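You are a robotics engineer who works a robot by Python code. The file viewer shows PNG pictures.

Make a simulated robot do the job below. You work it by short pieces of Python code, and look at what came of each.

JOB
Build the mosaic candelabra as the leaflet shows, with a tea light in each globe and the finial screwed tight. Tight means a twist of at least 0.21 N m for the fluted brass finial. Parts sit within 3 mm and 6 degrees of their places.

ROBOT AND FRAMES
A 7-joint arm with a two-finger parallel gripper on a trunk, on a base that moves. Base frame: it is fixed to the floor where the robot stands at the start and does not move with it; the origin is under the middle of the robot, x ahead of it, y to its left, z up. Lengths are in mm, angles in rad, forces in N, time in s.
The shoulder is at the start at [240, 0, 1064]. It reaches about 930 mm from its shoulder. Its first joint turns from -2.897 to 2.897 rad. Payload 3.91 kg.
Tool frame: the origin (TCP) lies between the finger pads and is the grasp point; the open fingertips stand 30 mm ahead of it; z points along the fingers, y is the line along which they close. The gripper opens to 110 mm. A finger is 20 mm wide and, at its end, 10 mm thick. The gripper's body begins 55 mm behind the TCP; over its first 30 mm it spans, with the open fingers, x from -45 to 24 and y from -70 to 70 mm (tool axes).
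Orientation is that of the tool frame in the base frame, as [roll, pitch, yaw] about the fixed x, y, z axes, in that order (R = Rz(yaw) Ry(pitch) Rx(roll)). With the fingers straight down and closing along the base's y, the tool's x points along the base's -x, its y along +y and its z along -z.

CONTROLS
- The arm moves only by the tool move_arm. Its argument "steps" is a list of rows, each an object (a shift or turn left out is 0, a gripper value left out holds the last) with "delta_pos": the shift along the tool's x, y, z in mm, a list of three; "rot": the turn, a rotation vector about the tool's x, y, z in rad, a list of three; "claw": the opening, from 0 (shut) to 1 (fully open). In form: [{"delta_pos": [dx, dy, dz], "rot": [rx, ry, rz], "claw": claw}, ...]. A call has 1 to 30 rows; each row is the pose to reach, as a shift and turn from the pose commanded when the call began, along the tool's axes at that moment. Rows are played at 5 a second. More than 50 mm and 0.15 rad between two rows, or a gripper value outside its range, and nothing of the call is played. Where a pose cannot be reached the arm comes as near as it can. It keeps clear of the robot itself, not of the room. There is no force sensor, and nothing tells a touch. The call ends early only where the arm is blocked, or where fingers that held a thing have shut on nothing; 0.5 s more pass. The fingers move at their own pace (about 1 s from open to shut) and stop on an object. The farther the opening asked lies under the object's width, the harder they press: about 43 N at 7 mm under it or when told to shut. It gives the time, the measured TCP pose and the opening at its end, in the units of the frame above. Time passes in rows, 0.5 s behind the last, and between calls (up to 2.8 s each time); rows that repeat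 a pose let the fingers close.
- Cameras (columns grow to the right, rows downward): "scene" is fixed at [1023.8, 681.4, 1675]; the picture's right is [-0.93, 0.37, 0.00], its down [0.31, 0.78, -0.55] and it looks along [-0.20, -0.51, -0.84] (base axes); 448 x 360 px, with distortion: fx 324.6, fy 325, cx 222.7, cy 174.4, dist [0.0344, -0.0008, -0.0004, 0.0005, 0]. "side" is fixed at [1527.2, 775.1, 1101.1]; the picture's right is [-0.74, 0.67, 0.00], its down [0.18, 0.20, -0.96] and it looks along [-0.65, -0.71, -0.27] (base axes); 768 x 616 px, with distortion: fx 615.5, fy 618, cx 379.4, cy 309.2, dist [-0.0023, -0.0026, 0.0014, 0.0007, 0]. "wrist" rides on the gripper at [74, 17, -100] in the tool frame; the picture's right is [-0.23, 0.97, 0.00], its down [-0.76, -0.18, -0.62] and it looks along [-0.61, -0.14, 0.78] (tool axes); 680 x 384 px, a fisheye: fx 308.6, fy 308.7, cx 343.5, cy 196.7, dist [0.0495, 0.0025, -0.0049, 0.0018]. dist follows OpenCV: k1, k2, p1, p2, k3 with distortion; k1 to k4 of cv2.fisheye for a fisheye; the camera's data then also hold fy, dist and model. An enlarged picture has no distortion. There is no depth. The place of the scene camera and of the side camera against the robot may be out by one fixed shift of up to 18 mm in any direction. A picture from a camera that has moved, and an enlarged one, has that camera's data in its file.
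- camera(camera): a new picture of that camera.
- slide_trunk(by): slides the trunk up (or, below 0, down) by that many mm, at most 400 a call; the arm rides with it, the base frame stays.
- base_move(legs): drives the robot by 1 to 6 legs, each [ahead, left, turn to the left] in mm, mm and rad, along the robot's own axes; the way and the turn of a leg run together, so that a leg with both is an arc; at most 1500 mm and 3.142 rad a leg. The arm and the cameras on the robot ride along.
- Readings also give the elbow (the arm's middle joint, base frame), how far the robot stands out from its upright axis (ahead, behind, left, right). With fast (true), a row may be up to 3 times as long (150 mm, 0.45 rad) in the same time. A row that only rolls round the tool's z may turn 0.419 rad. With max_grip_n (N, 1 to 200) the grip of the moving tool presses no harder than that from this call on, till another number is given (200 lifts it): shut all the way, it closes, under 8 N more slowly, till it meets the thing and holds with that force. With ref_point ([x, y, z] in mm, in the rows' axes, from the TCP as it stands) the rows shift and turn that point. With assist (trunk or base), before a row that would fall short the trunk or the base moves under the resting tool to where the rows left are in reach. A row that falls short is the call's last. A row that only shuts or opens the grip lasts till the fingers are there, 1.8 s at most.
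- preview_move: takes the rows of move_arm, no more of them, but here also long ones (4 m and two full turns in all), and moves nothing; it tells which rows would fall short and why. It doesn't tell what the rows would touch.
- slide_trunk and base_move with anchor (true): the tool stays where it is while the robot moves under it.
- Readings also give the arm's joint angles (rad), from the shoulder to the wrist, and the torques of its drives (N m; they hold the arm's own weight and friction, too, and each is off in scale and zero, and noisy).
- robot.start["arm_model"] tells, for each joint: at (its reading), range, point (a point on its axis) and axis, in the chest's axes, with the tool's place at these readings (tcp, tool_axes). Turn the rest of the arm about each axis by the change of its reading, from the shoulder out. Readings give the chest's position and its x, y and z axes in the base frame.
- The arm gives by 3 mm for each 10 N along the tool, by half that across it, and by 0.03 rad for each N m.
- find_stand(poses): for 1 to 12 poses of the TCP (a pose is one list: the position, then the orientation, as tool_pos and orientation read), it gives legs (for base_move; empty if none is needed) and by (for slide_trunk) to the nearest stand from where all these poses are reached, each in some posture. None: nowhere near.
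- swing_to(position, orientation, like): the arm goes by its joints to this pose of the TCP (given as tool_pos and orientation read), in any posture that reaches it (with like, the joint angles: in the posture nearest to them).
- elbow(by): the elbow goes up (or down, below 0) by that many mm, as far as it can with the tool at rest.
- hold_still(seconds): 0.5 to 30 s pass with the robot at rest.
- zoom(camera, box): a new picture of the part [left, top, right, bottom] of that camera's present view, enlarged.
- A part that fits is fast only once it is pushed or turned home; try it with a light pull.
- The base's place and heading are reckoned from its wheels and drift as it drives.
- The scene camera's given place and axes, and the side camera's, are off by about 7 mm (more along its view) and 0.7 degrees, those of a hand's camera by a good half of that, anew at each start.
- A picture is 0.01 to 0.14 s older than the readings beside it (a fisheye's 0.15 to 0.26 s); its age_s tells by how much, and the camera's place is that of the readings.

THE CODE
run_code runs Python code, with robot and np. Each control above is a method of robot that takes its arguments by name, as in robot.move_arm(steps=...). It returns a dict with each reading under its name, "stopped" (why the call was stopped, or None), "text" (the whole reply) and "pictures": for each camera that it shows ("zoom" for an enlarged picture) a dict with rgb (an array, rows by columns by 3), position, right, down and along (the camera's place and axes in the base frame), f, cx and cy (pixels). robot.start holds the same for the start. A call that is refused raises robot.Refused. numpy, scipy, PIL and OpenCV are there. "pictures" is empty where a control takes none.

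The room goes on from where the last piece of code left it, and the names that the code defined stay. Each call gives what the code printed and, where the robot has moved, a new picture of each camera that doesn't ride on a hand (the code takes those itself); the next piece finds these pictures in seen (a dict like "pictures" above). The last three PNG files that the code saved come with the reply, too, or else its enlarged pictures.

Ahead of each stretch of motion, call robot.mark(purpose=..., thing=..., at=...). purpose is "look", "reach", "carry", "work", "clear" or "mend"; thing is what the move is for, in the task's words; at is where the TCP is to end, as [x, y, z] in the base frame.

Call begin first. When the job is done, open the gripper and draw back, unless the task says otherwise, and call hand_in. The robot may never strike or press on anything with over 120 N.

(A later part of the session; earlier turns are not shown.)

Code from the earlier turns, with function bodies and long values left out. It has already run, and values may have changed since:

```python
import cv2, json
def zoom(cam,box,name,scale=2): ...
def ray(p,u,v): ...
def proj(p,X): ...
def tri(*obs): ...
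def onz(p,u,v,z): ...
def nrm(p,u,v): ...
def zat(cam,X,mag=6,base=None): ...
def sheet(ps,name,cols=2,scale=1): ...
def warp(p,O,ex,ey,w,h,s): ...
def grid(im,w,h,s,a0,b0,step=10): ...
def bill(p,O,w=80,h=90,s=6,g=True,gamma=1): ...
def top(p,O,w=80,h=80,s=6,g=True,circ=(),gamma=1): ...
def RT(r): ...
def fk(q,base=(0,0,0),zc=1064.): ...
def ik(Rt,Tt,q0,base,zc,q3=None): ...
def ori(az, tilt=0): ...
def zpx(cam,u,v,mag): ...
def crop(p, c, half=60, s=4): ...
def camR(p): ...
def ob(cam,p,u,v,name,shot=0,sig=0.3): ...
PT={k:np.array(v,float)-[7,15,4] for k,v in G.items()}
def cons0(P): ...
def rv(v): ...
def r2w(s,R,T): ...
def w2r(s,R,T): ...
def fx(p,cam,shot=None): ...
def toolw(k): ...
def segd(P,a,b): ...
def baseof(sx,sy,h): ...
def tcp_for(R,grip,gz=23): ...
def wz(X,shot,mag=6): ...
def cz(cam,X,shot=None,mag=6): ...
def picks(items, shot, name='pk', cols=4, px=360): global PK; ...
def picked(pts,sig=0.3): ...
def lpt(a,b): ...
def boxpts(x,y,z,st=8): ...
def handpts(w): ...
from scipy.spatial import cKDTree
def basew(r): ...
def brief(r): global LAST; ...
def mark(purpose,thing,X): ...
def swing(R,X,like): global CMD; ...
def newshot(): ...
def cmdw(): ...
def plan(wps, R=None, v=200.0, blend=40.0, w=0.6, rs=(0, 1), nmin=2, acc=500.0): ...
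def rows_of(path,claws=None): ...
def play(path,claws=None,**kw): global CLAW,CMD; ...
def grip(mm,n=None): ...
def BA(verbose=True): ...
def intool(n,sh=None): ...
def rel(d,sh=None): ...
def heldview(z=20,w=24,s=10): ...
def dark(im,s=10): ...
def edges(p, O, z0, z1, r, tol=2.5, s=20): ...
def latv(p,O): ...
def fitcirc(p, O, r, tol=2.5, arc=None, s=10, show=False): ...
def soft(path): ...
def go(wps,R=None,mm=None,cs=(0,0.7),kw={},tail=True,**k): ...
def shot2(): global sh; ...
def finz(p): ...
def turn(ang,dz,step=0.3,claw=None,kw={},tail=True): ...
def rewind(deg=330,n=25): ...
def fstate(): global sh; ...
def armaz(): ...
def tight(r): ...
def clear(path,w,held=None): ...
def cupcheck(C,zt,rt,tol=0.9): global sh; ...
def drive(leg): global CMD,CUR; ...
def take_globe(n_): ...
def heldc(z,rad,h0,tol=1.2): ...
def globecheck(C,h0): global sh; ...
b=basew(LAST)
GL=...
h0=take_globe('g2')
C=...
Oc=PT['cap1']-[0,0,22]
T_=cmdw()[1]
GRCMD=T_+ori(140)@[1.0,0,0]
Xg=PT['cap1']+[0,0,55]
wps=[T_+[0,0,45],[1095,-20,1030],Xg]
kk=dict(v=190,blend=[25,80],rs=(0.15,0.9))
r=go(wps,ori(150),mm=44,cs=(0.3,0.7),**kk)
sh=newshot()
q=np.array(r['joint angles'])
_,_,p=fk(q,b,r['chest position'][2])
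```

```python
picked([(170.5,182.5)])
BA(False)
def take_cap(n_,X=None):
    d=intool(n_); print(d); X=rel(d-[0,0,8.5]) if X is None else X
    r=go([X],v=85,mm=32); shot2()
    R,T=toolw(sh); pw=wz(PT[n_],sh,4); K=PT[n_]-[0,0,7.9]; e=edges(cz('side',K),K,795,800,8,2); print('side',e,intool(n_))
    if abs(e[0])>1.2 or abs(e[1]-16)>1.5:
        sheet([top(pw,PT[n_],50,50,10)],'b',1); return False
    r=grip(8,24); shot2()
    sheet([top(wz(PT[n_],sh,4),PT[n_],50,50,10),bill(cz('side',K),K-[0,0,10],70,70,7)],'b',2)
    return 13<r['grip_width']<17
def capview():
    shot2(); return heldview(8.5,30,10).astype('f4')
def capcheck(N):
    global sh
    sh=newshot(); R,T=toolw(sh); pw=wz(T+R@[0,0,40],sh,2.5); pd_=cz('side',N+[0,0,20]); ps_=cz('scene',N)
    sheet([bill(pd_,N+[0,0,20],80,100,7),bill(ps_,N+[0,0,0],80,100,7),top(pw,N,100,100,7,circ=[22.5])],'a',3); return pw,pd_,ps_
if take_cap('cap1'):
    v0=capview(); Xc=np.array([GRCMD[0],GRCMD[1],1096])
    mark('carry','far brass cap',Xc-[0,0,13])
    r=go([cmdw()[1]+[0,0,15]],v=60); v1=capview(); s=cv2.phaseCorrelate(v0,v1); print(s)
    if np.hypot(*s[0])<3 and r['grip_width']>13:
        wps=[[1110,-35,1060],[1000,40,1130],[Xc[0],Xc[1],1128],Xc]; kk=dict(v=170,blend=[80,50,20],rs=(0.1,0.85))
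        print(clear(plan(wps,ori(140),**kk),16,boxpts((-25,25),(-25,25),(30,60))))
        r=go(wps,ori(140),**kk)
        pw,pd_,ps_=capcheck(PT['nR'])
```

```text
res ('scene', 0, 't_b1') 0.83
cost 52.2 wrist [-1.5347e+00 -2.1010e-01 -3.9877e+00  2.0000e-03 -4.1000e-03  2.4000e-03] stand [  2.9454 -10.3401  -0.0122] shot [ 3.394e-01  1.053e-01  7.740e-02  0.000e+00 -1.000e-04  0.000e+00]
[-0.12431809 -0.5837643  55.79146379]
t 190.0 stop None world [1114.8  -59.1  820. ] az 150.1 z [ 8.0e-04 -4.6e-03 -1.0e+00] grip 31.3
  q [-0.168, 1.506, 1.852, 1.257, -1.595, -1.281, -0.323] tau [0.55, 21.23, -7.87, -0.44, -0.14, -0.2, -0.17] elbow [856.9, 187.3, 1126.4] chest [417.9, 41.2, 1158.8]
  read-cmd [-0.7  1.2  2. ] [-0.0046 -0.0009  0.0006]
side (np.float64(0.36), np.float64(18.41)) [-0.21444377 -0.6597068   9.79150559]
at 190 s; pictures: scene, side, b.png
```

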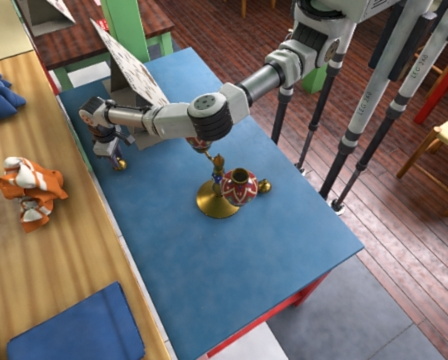

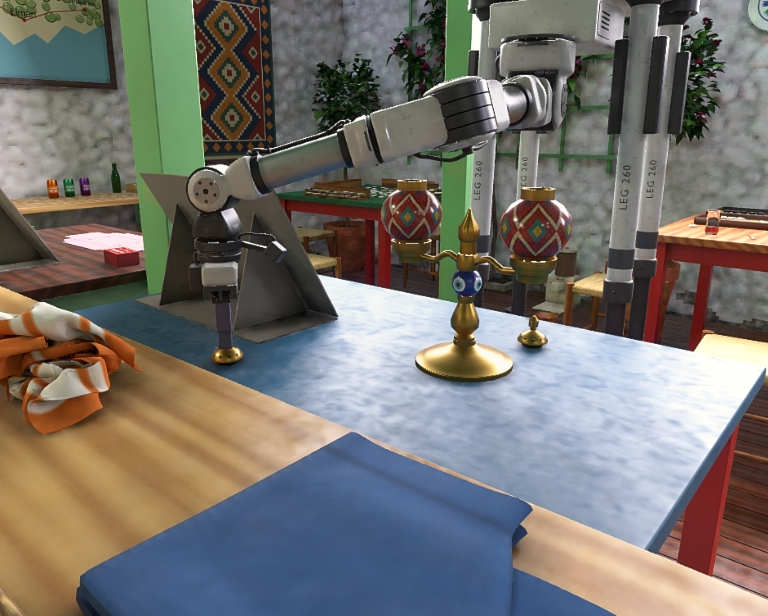

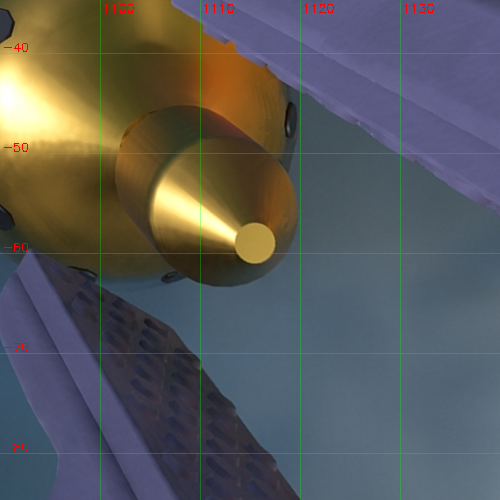

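```python
r=grip(8,24); shot2()
if 13<r['grip_width']<17:
    v0=capview(); Xc=np.array([GRCMD[0],GRCMD[1],1097])
    mark('carry','far brass cap',Xc-[0,0,13])
    r=go([cmdw()[1]+[0,0,15]],v=60); v1=capview(); s=cv2.phaseCorrelate(v0,v1); print(s); sheet([v0.astype('u1'),v1.astype('u1')],'b',2)
    wps=[[1115,-35,1060],[1000,40,1130],[Xc[0],Xc[1],1128],Xc]; kk=dict(v=170,blend=[80,50,20],rs=(0.1,0.85))
    cl=clear(plan(wps,ori(140),**kk),16,boxpts((-25,25),(-25,25),(30,60))); print(cl)
    if np.hypot(*s[0])<3 and r['grip_width']>13 and min(cl)>30:
        r=go(wps,ori(140),**kk)
        pw,pd_,ps_=capcheck(PT['nR'])
```

```text
t 191.3 stop None world [1114.8  -59.1  820.1] az 150.1 z [ 8.0e-04 -4.6e-03 -1.0e+00] grip 14.5
  q [-0.168, 1.506, 1.852, 1.258, -1.597, -1.281, -0.323] tau [0.55, 20.69, -7.93, -0.83, -0.12, -0.18, -0.14] elbow [856.9, 187.3, 1126.4] chest [418.0, 41.2, 1158.8]
  read-cmd [-0.7  1.2  2.1] [-0.0046 -0.0009  0.0006]
t 192.4 stop None world [1115.   -60.4  833.5] az 150.1 z [ 8.0e-04 -4.6e-03 -1.0e+00] grip 14.5
  q [-0.175, 1.522, 1.834, 1.274, -1.602, -1.302, -0.328] tau [0.13, 21.32, -8.02, -0.47, -0.05, -0.29, -0.18] elbow [855.0, 191.9, 1133.3] chest [418.0, 41.2, 1158.8]
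  read-cmd [-0.5 -0.1  0.5] [-0.0046 -0.0009  0.0006]
((0.037378374261493263, 0.023888476430869332), 1.0400751674228244)
[70, 71, 68, 66, 66, 73, 88, 97, 97, 96, 101, 113, 129, 148, 171, 196, 201, 199]
t 196.6 stop None world [ 859.4   85.6 1097.3] az 139.8 z [-4.e-04 -5.e-04 -1.e+00] grip 14.5
  q [-1.033, 1.89, 1.276, 2.257, -2.004, -1.585, -0.323] tau [0.71, 12.16, -7.39, -3.38, -0.19, -0.13, -0.19] elbow [636.0, 385.1, 1283.0] chest [418.0, 41.2, 1158.9]
  read-cmd [-0.9  0.4  0.3] [-0.0005  0.0004 -0.0027]
at 197 s; pictures: scene, side, b.png
```

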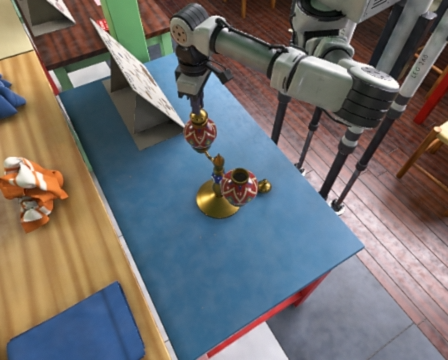

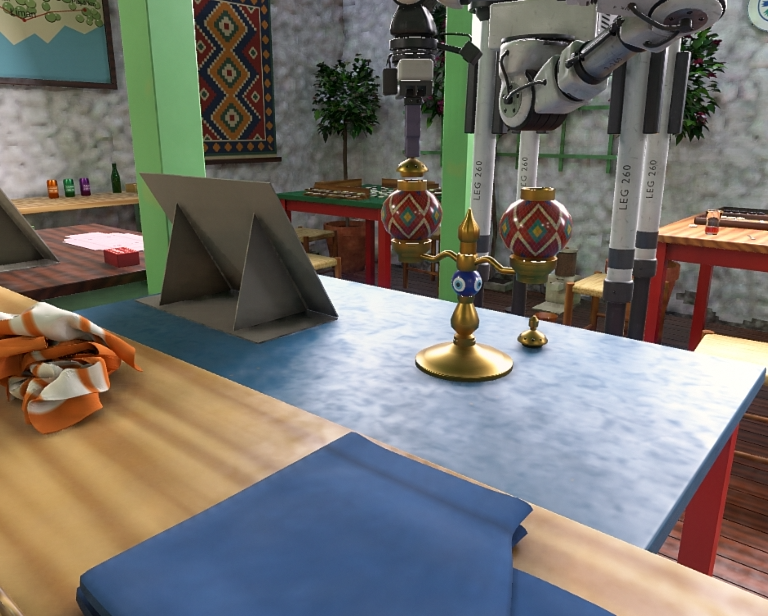

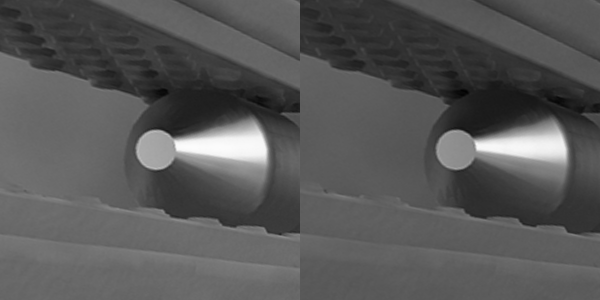

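View /workdir/runs/start0/a.png

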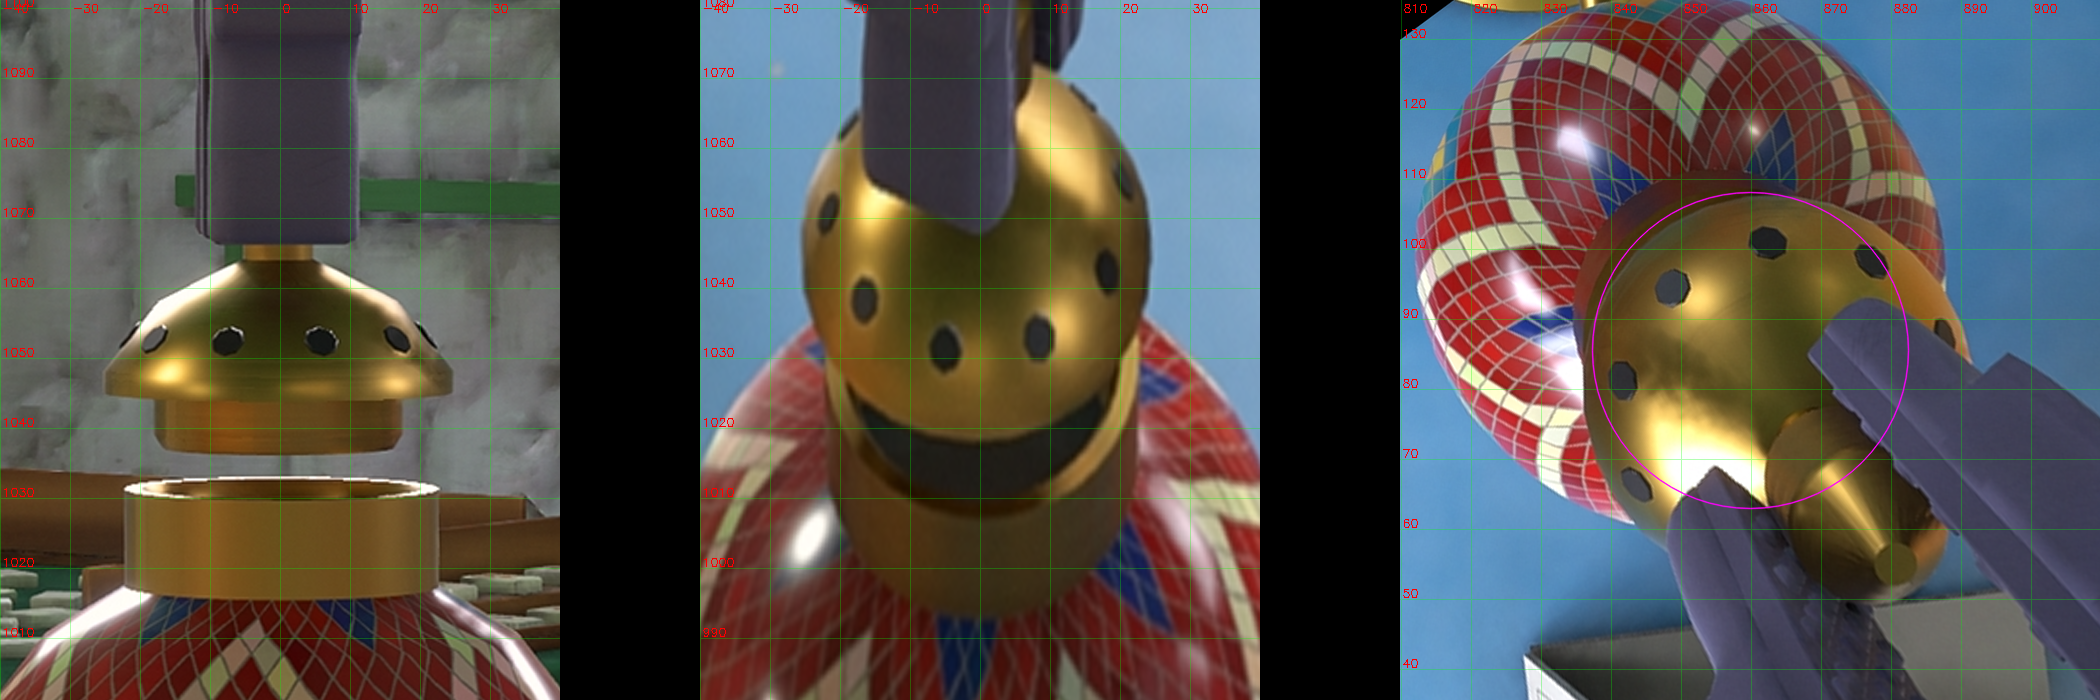

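```python
T_=cmdw()[1]
r=go([T_+[-0.8,-0.2,-4],T_+[-0.8,-0.2,-13.5]],v=30,blend=2)
def capcheck(N):
    global sh
    sh=newshot(); pd_=cz('side',N+[0,0,20]); ps_=cz('scene',N)
    sheet([bill(pd_,N+[0,0,20],80,100,7),bill(ps_,N+[0,0,0],80,100,7)],'a',2); return pd_,ps_
pd_,ps_=capcheck(PT['nR'])
```

```text
t 197.8 stop None world [ 859.4   87.  1084.5] az 139.8 z [-4.e-04 -5.e-04 -1.e+00] grip 14.5
  q [-1.035, 1.874, 1.302, 2.276, -1.976, -1.569, -0.33] tau [0.94, 11.92, -7.21, -3.17, -0.05, -0.13, -0.19] elbow [640.9, 386.8, 1276.4] chest [418.0, 41.2, 1158.9]
  read-cmd [-0.1  2.   1. ] [-0.0005  0.0004 -0.0027]
at 198 s; pictures: scene, side, a.png
```

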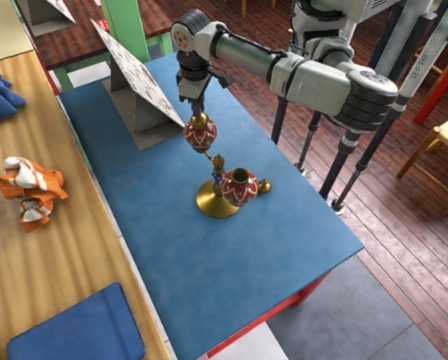

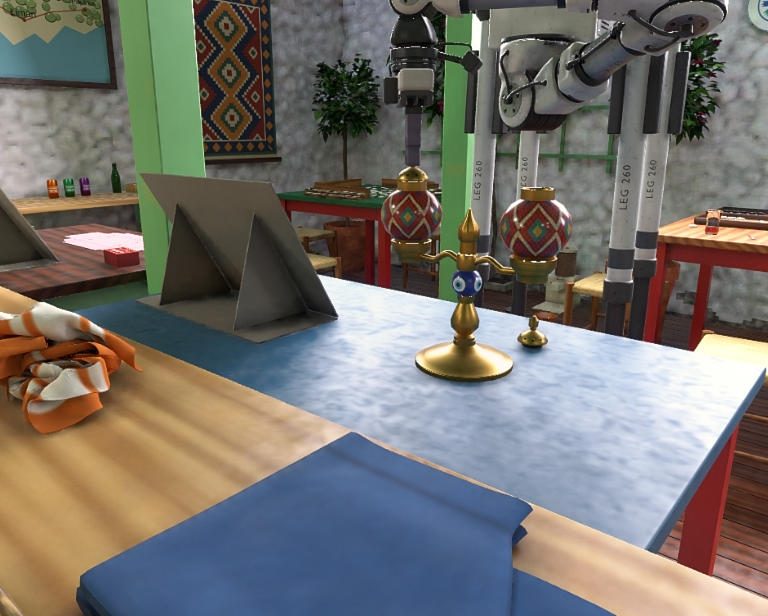

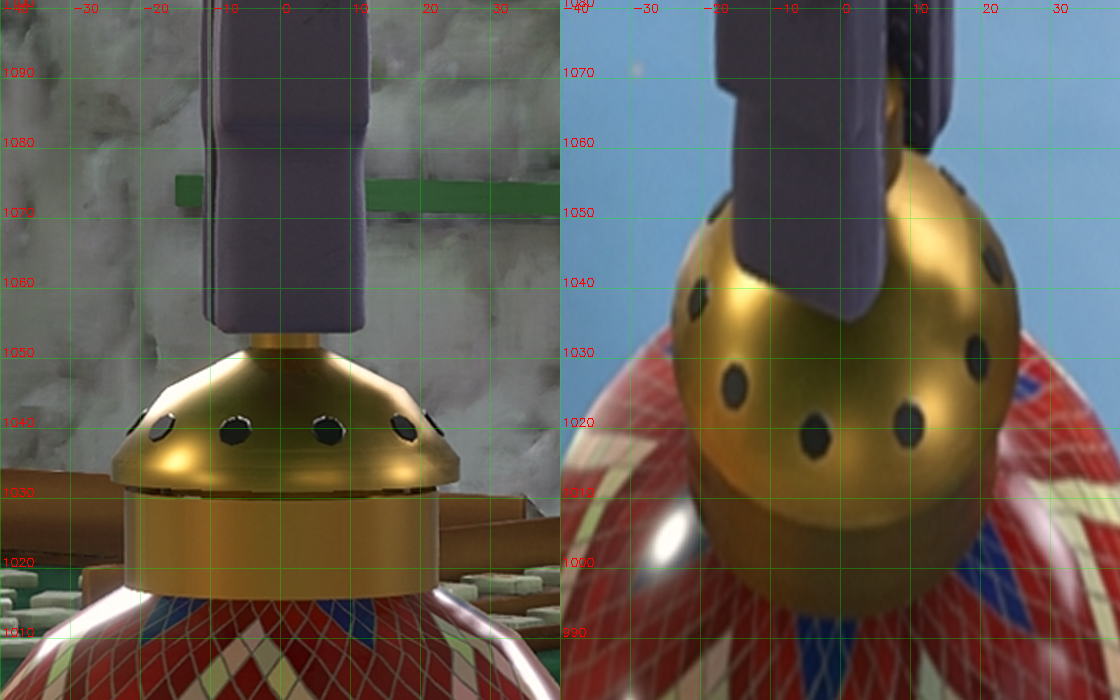

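```python
R_,T_=cmdw()
mark('clear','far brass cap',T_+[0,0,48])
r=play([(R_,T_-[0,0,0.6]),(R_,T_-[0,0,0.6])],[None,36/110])
r=go([T_+[0,0,48]],v=120,mm=44,tail=False)
mark('reach','near brass cap',PT['cap2']+[0,0,9])
r=drive([-110,90,0]); sh=newshot()
picks([('wrist','cap2',60,1),('scene','t_a4',60,0),('side','t_b4',60,0),('side','nR',90,0)],sh,cols=4)
```

```text
t 198.7 stop None world [ 859.4   86.9 1084.5] az 139.8 z [-4.e-04 -5.e-04 -1.e+00] grip 36.5
  q [-1.033, 1.874, 1.302, 2.276, -1.976, -1.569, -0.332] tau [0.55, 12.13, -7.03, -3.38, -0.15, -0.19, -0.15] elbow [640.9, 386.8, 1276.4] chest [418.0, 41.2, 1159.0]
  read-cmd [-0.1  1.9  1.6] [-0.0005  0.0004 -0.0027]
t 199.9 stop None world [ 858.    86.  1133.9] az 139.8 z [-4.e-04 -5.e-04 -1.e+00] grip 44.6
  q [-1.04, 1.925, 1.194, 2.211, -2.08, -1.639, -0.304] tau [1.0, 12.32, -7.06, -3.83, -0.21, -0.27, -0.2] elbow [635.6, 378.2, 1295.4] chest [419.8, 42.0, 1158.4]
  read-cmd [-1.5  1.   2.4] [-0.0005  0.0004 -0.0027]
t 201.6 stop None world [ 729.9  146.1 1132.5] az 139.8 z [-0.001  -0.0012 -1.    ] grip 44.6
  q [-1.04, 1.925, 1.194, 2.211, -2.08, -1.639, -0.305] tau [0.49, 12.05, -6.99, -3.8, -0.12, -0.14, -0.16] elbow [505.3, 438.7, 1298.5] chest [290.9, 99.9, 1159.0]
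  read-cmd [0. 0. 0.] [0. 0. 0.]
[153.8, 63.4, 0.266]
at 202 s; pictures: scene, side, pk.png
```

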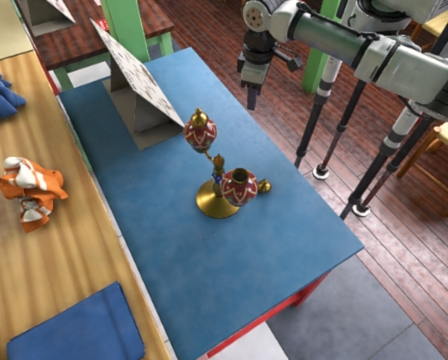

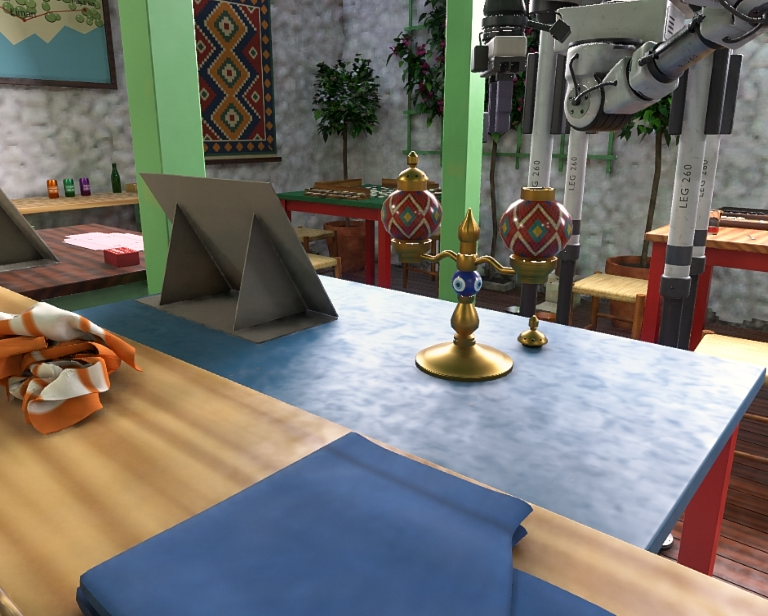

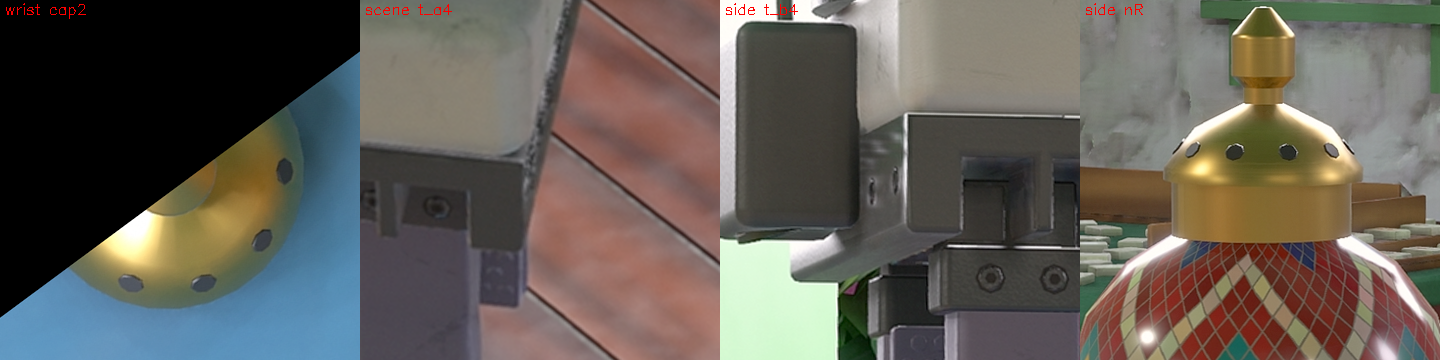

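```python
picked([(896,181)],0.5)
GT=cKDTree(GL)
def gclear(path,w,held=None):
    H=handpts(w) if held is None else np.vstack([handpts(w),held])
    return [int(GT.query(H@R.T+T)[0].min()) for R,T in path]
Xg=PT['cap2']+[0,0,55]; wps=[[697,200,960],Xg]; kk=dict(v=180,blend=60)
cl=gclear(plan(wps+[Xg-[0,0,46]],ori(150),**kk),44); print(cl)
if min(cl)>30:
    r=go(wps,ori(150),**kk); sh=newshot()
    picks([('wrist','cap2',40,1),('side','t_b4',40,0),('side','cap2',40,0),('scene','nL',60,1)],sh,cols=4)
```

```text
[125, 118, 98, 84, 78, 58, 48, 47, 50, 59, 59]
t 204.0 stop None world [694.  210.5 865.8] az 150.0 z [-9.0e-04  2.4e-03 -1.0e+00] grip 44.6
  q [-1.196, 1.621, 1.883, 2.389, -1.374, -1.325, -0.433] tau [0.72, 12.17, -6.53, 1.18, -0.07, -0.11, -0.18] elbow [456.0, 481.5, 1166.8] chest [290.9, 100.1, 1159.1]
  read-cmd [-0.9 -0.5  0.4] [ 0.0024  0.001  -0.0002]
at 204 s; pictures: scene, side, pk.png
```

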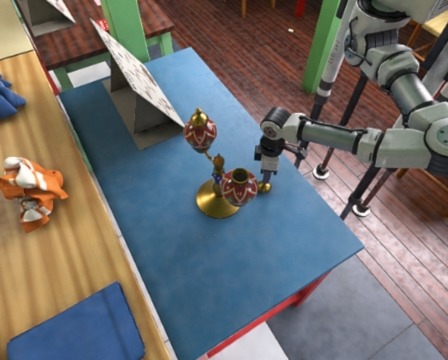

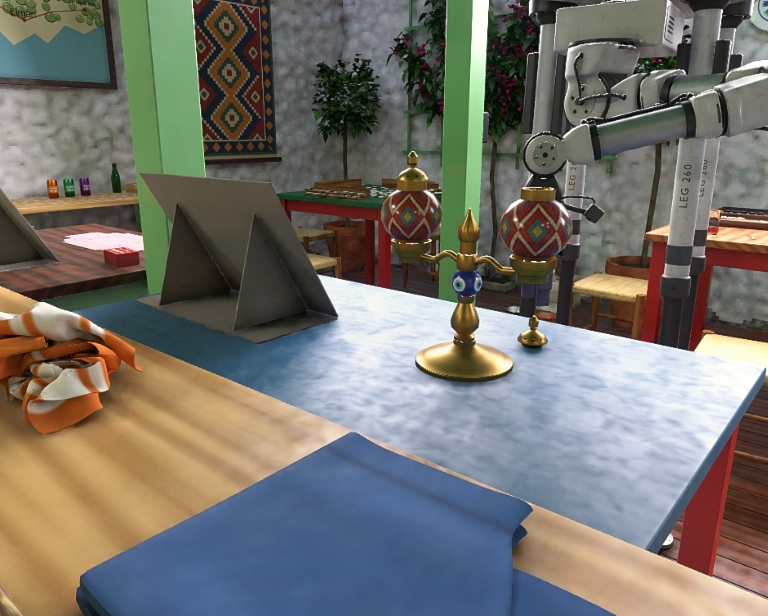

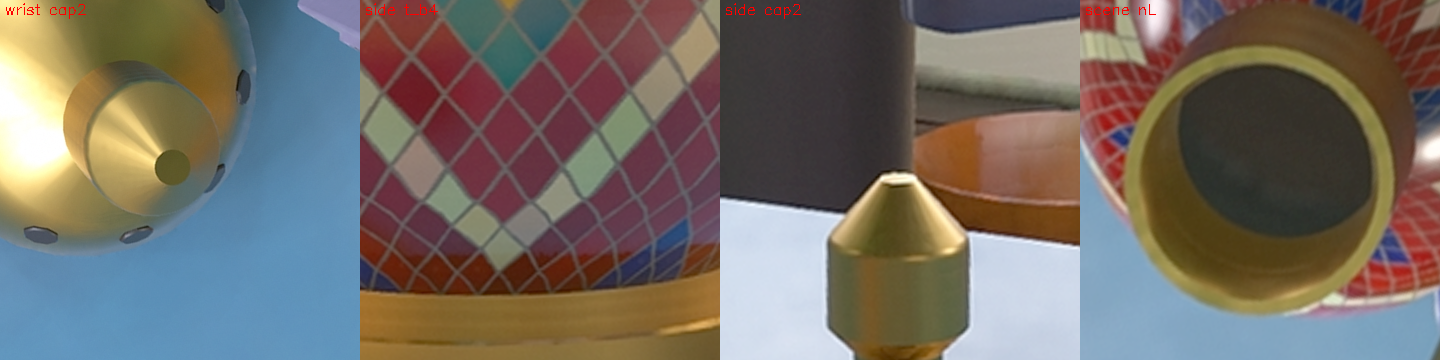

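```python
picked([(172.5,167.5)])
BA(False); d=intool('cap2'); print(d)
r=go([rel(d-[0,0,8.8])],v=85,mm=32); shot2()
pw=wz(PT['cap2'],sh,4); c=fitcirc(pw,PT['cap2'],2,1.9); print(c,intool(c[0])); i0=top(pw,PT['cap2'],30,30,10)
Oc=PT['cap2']; e=edges(cz('side',Oc-[0,0,30]),Oc,767.5,770,25,2); print(e)
sheet([i0],'b',1)
if abs(e[0])<1.2 and abs(e[1]-50)<2:
  r=grip(8,24); shot2()
  if 13<r['grip_width']<17:
    v0=capview(); R,T=toolw(sh); c=fitcirc(wz(PT['cap2'],sh,4),T+R@[0,0,9],2,1.9); h=intool(c[0]); print(c,h)
    off=ori(140)@[h[0] if c[2]>0.8 else 0,0,0]; Xc=np.array([PT['nL'][0]-off[0],PT['nL'][1]-off[1],1097])
    mark('carry','near brass cap',Xc-[0,0,14])
    r=go([cmdw()[1]+[0,0,15]],v=60); v1=capview(); s=cv2.phaseCorrelate(v0,v1); print(s); sheet([i0,v0.astype('u1'),v1.astype('u1')],'b',3)
    wps=[[697,211,1125],[Xc[0],Xc[1],1130],Xc]; kk=dict(v=170,blend=[85,20],rs=(0.1,0.85))
    cl=gclear(plan(wps,ori(140),**kk),16,boxpts((-25,25),(-25,25),(30,60))); print(cl)
    if np.hypot(*s[0])<3 and r['grip_width']>13 and min(cl[:-3])>25:
        r=go(wps,ori(140),**kk)
        pd_,ps_=capcheck(PT['nL'])
```

```text
res ('scene', 0, 't_b1') 0.82
cost 52.6 wrist [-1.5401e+00 -2.0990e-01 -3.9928e+00  2.0000e-03 -4.0000e-03  2.4000e-03] stand [ 4.0189e+00 -8.9888e+00  4.7000e-03] shot [ 0.0854 -0.0869  0.0552 -0.     -0.     -0.    ]
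[ 0.7343538   1.51332116 55.47578404]
t 205.8 stop None world [694.8 211.4 818.5] az 151.0 z [-0.001   0.0024 -1.    ] grip 31.6
  q [-1.18, 1.55, 1.997, 2.337, -1.253, -1.285, -0.429] tau [0.61, 12.95, -6.98, 1.94, -0.17, -0.23, -0.15] elbow [463.8, 479.3, 1136.3] chest [290.8, 100.1, 1159.1]
  read-cmd [-0.8 -0.1 -0.2] [ 0.0024  0.001  -0.0002]
(array([694.17, 210.32, 810.38]), np.float64(2.0), 0.99) [ 0.15269364 -1.22740512  8.17358361]
(np.float64(-0.22), np.float64(49.91))
t 207.0 stop None world [694.8 211.4 818.5] az 151.0 z [-0.001   0.0024 -1.    ] grip 14.4
  q [-1.18, 1.55, 1.997, 2.337, -1.253, -1.285, -0.429] tau [0.59, 12.74, -6.78, 1.81, -0.12, -0.2, -0.16] elbow [463.8, 479.3, 1136.3] chest [290.8, 100.1, 1159.1]
  read-cmd [-0.8 -0.1 -0.2] [ 0.0024  0.001  -0.0002]
(array([695.08, 211.03, 809.56]), np.float64(2.0), 1.0) [-0.29982155 -0.16621197  8.99437535]
t 208.1 stop None world [695.6 211.2 833.6] az 151.0 z [-0.001   0.0024 -1.    ] grip 14.4
  q [-1.189, 1.569, 1.96, 2.354, -1.288, -1.3, -0.428] tau [0.67, 13.11, -7.05, 1.74, -0.17, -0.26, -0.16] elbow [461.2, 479.5, 1146.6] chest [290.9, 100.1, 1159.1]
  read-cmd [-0.  -0.3 -0.1] [ 0.0024  0.001  -0.0002]
((0.00930158709579132, -0.0011927284001274074), 0.997185733710395)
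[53, 46, 45, 46, 58, 75, 78, 81, 80, 66, 46, 37, 37, 15, 5]
t 211.7 stop None world [ 831.4  293.9 1098.7] az 140.1 z [-0.0027  0.003  -1.    ] grip 14.4
  q [-1.068, 1.836, 1.401, 1.824, -1.871, -1.667, 0.173] tau [0.87, 15.52, -8.42, -2.7, -0.1, -0.22, -0.2] elbow [501.5, 452.4, 1255.8] chest [290.9, 100.1, 1158.7]
  read-cmd [-0.4 -0.1  1.7] [0.003  0.0027 0.0022]
at 212 s; pictures: scene, side, b.png, a.png
```

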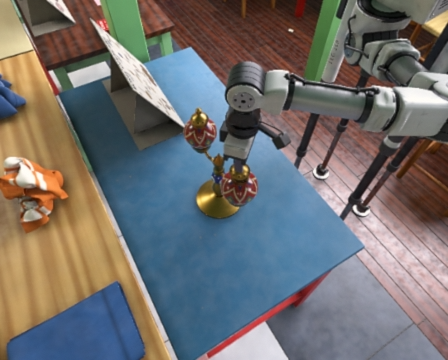

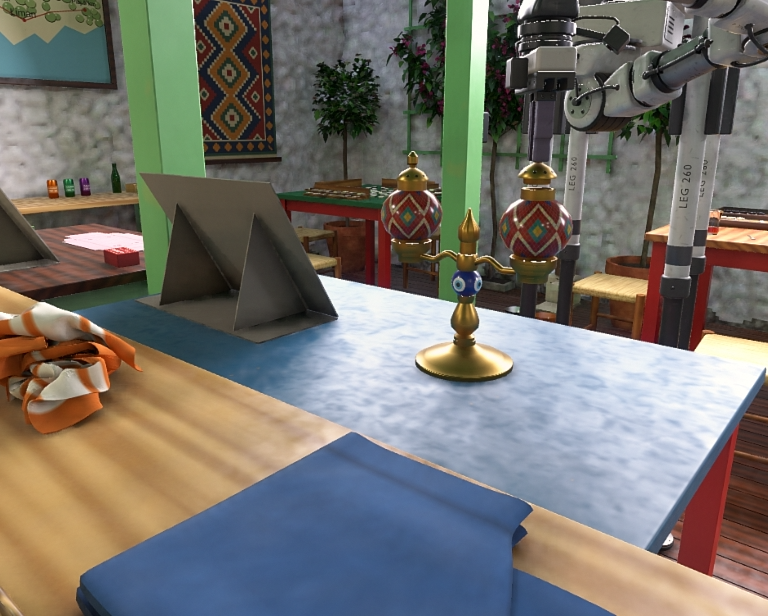

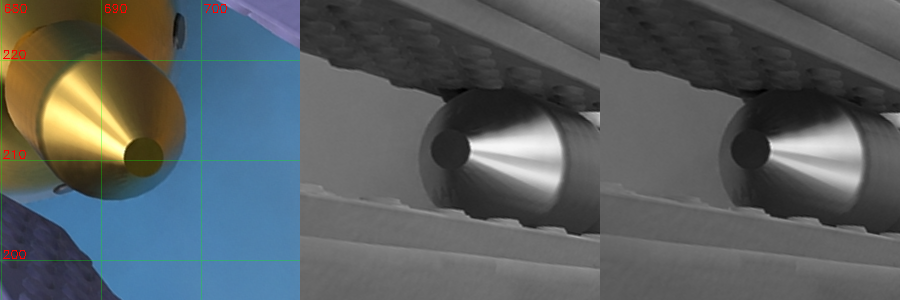

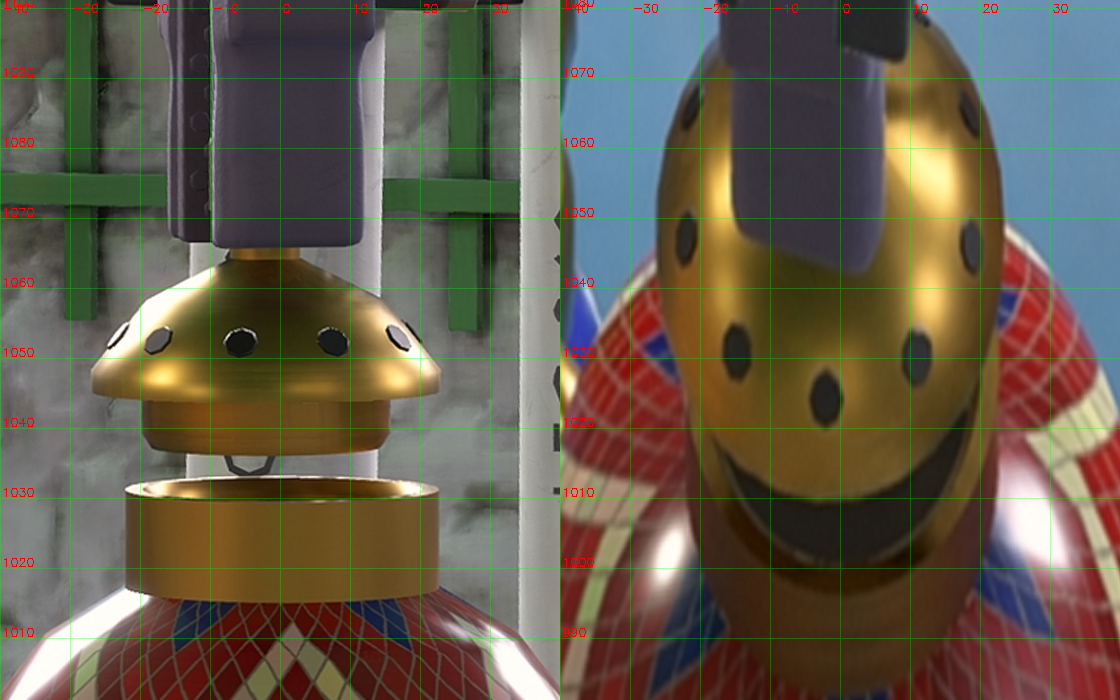

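```python
T_=cmdw()[1]
r=go([T_+[-0.35,2.4,-4],T_+[-0.35,2.4,-13.6]],v=30,blend=2)
pd_,ps_=capcheck(PT['nL'])
```

```text
t 213.2 stop None world [ 831.5  296.6 1083.7] az 140.1 z [-0.0027  0.003  -1.    ] grip 14.4
  q [-1.07, 1.815, 1.419, 1.833, -1.847, -1.653, 0.173] tau [0.25, 15.72, -8.79, -1.96, -0.11, -0.14, -0.17] elbow [502.7, 458.3, 1249.2] chest [290.9, 100.1, 1158.7]
  read-cmd [0.1 0.2 0.3] [0.003  0.0027 0.0022]
at 213 s; pictures: scene, side, a.png
```

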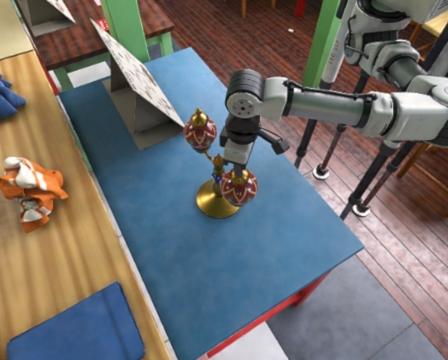

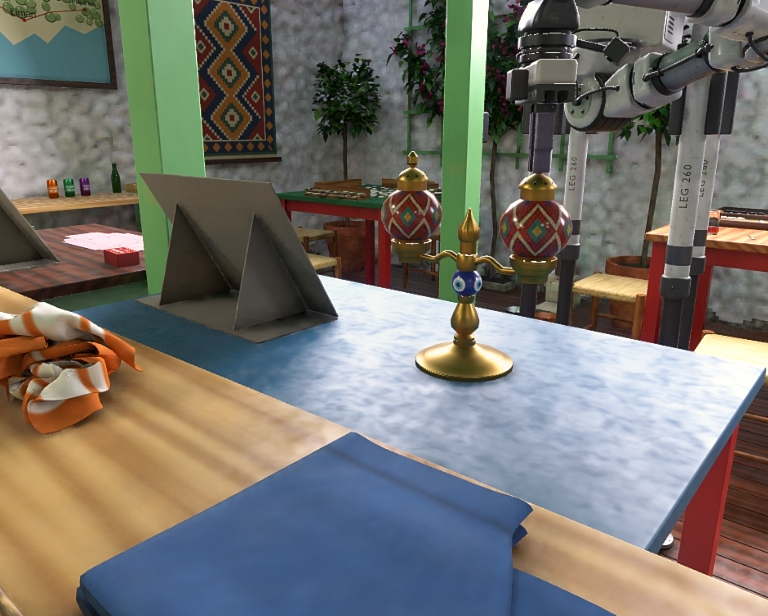

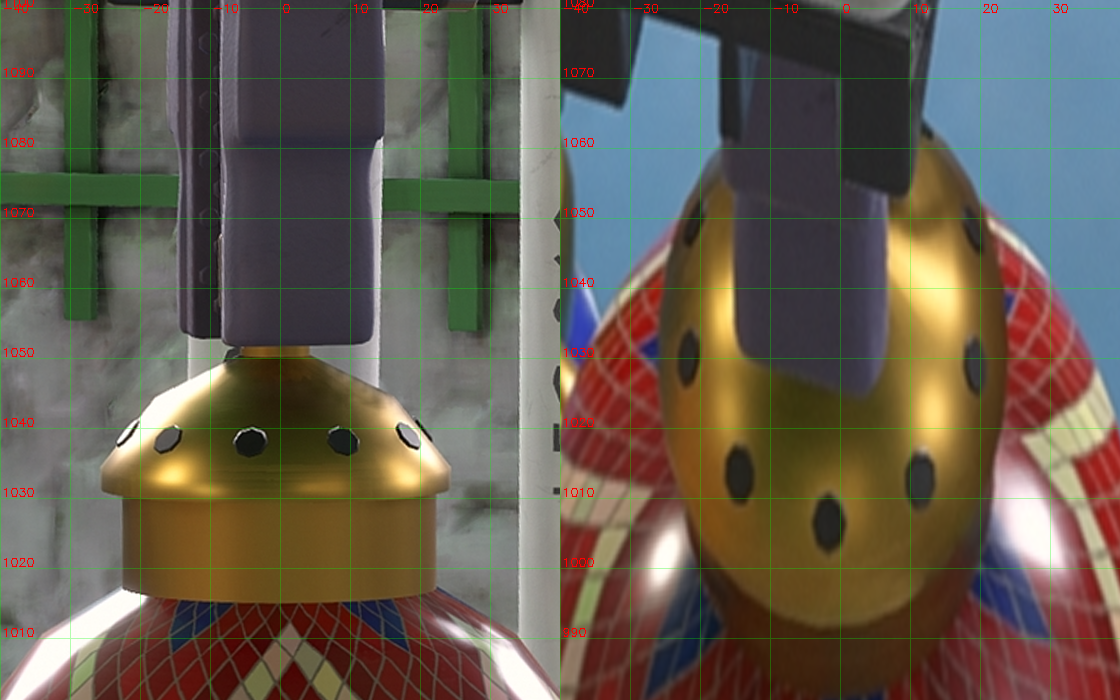

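```python
R_,T_=cmdw(); Xe=np.array([640,390,1145.])
mark('clear','mosaic candelabra',Xe)
r=grip(38)
r=go([T_+[0,0,60],Xe],mm=110,cs=(0.3,0.9),v=170,blend=25,tail=False,kw={'max_grip_n':200})
O=PT['rod'].copy(); ims=[]
for n_,cu in [('nR','cR'),('nL','cL')]:
    N=PT[n_]; p=cz('side',N+[0,0,15]); p2=cz('side',PT[cu]+[0,0,10]); ps=cz('scene',N+[0,0,10])
    print(n_,'cap',edges(p,N,1032,1034,25,2),'knob',edges(p,N,1059,1064,8,2),'neck',edges(p,N,1020,1028,22.5,1.5),'cup',edges(p2,N,932,937,31.3,2),'cap scene',edges(ps,N,1030,1035,25,2))
    ims+=[bill(p,N+[0,0,18],80,80,5),bill(p2,PT[cu],80,80,5)]
pf=cz('side',O+[0,0,15]); print('finial tip',finz(pf))
sheet(ims,'b',4); sheet([cz('side',O+[0,0,-20],mag=2.2),bill(pf,O+[0,0,5],80,120,5)],'a',2)
```

```text
t 214.0 stop None world [ 831.5  296.6 1083.8] az 140.1 z [-0.0027  0.003  -1.    ] grip 37.5
  q [-1.07, 1.815, 1.419, 1.834, -1.847, -1.653, 0.173] tau [0.66, 15.77, -8.39, -2.34, -0.15, -0.2, -0.15] elbow [502.7, 458.3, 1249.2] chest [290.8, 100.1, 1158.7]
  read-cmd [0.1 0.2 0.4] [0.003  0.0027 0.0022]
t 216.6 stop None world [ 639.2  390.4 1145. ] az 139.9 z [ 0.0011 -0.0017 -1.    ] grip 110.0
  q [-1.684, 1.827, 1.166, 2.107, -2.009, -1.768, 0.449] tau [0.98, 13.69, -7.13, -3.55, -0.1, -0.26, -0.19] elbow [284.7, 459.4, 1263.7] chest [289.7, 99.3, 1160.0]
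  read-cmd [-0.8  0.4  0. ] [-0.0017 -0.0011 -0.0018]
nR cap (np.float64(0.61), np.float64(50.02)) knob (np.float64(0.61), np.float64(15.89)) neck (np.float64(0.24), np.float64(45.04)) cup (np.float64(-0.21), np.float64(64.13)) cap scene (np.float64(0.6), np.float64(50.02))
nL cap (np.float64(-0.57), np.float64(49.67)) knob (np.float64(-0.61), np.float64(15.86)) neck (np.float64(-0.18), np.float64(44.75)) cup (np.float64(0.18), np.float64(62.61)) cap scene (np.float64(-0.88), np.float64(49.58))
finial tip 997.65
at 217 s; pictures: scene, side, b.png, a.png
```

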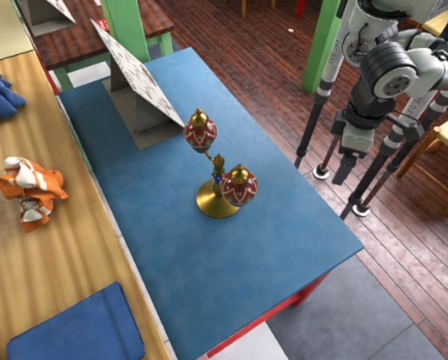

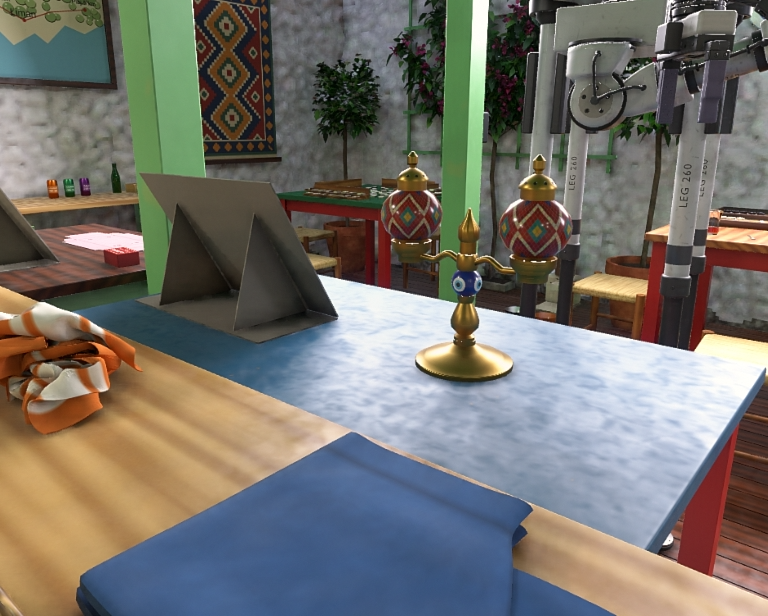

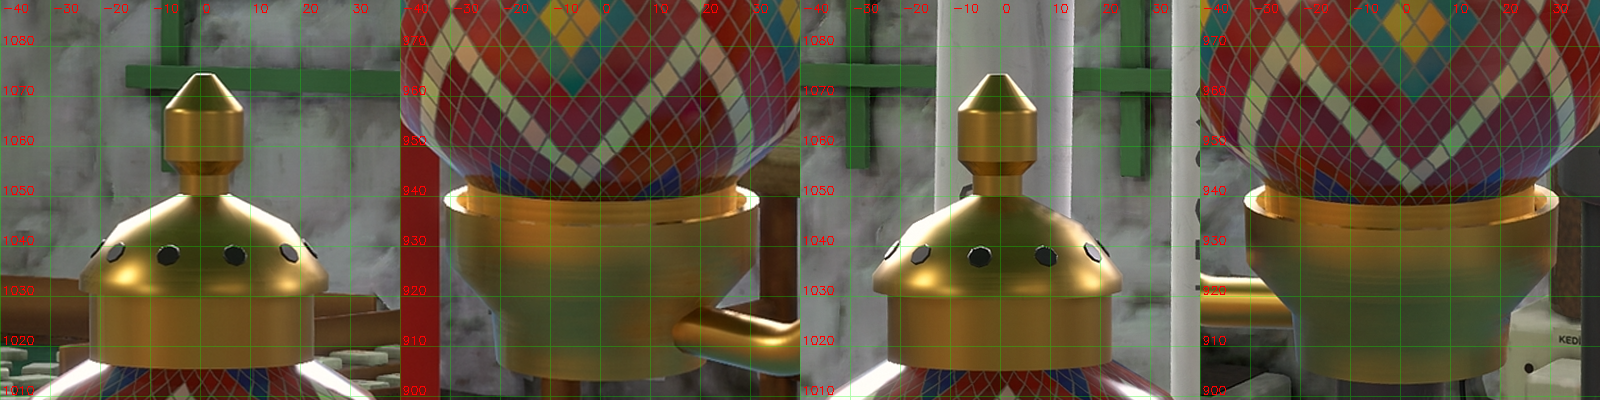

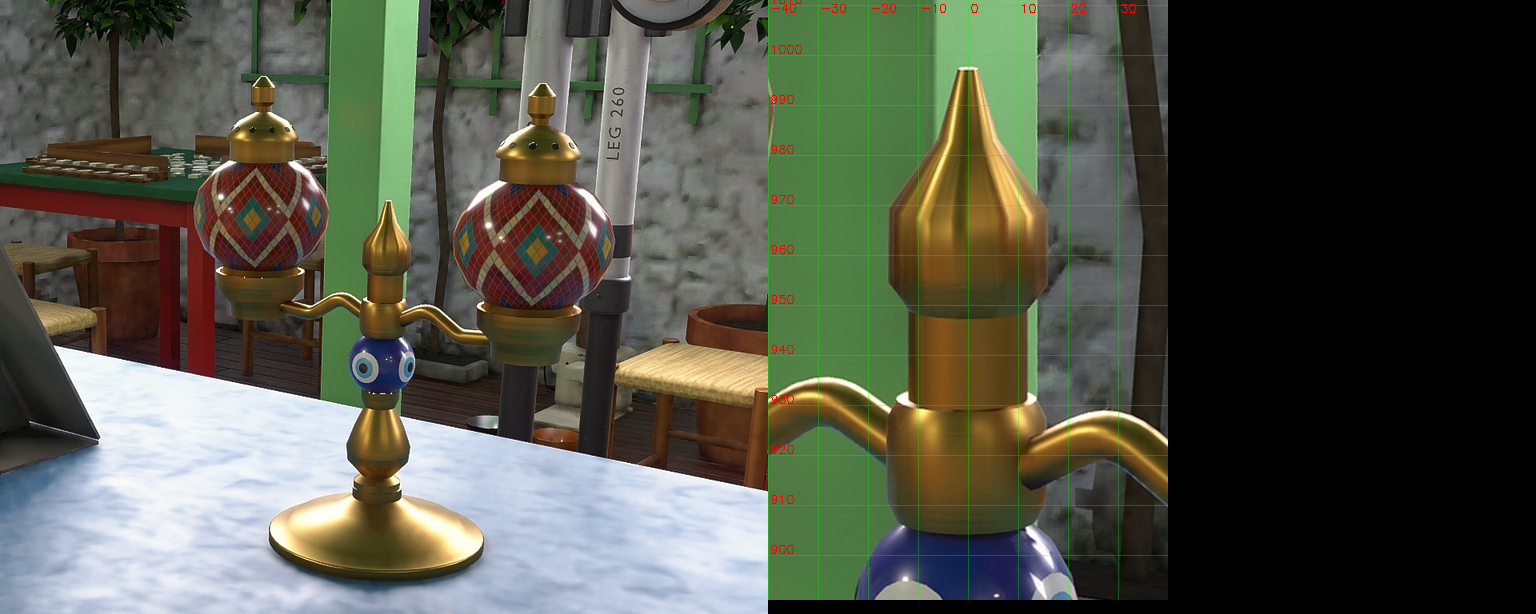

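Request:
hand_in()

```text
Handed in.
```

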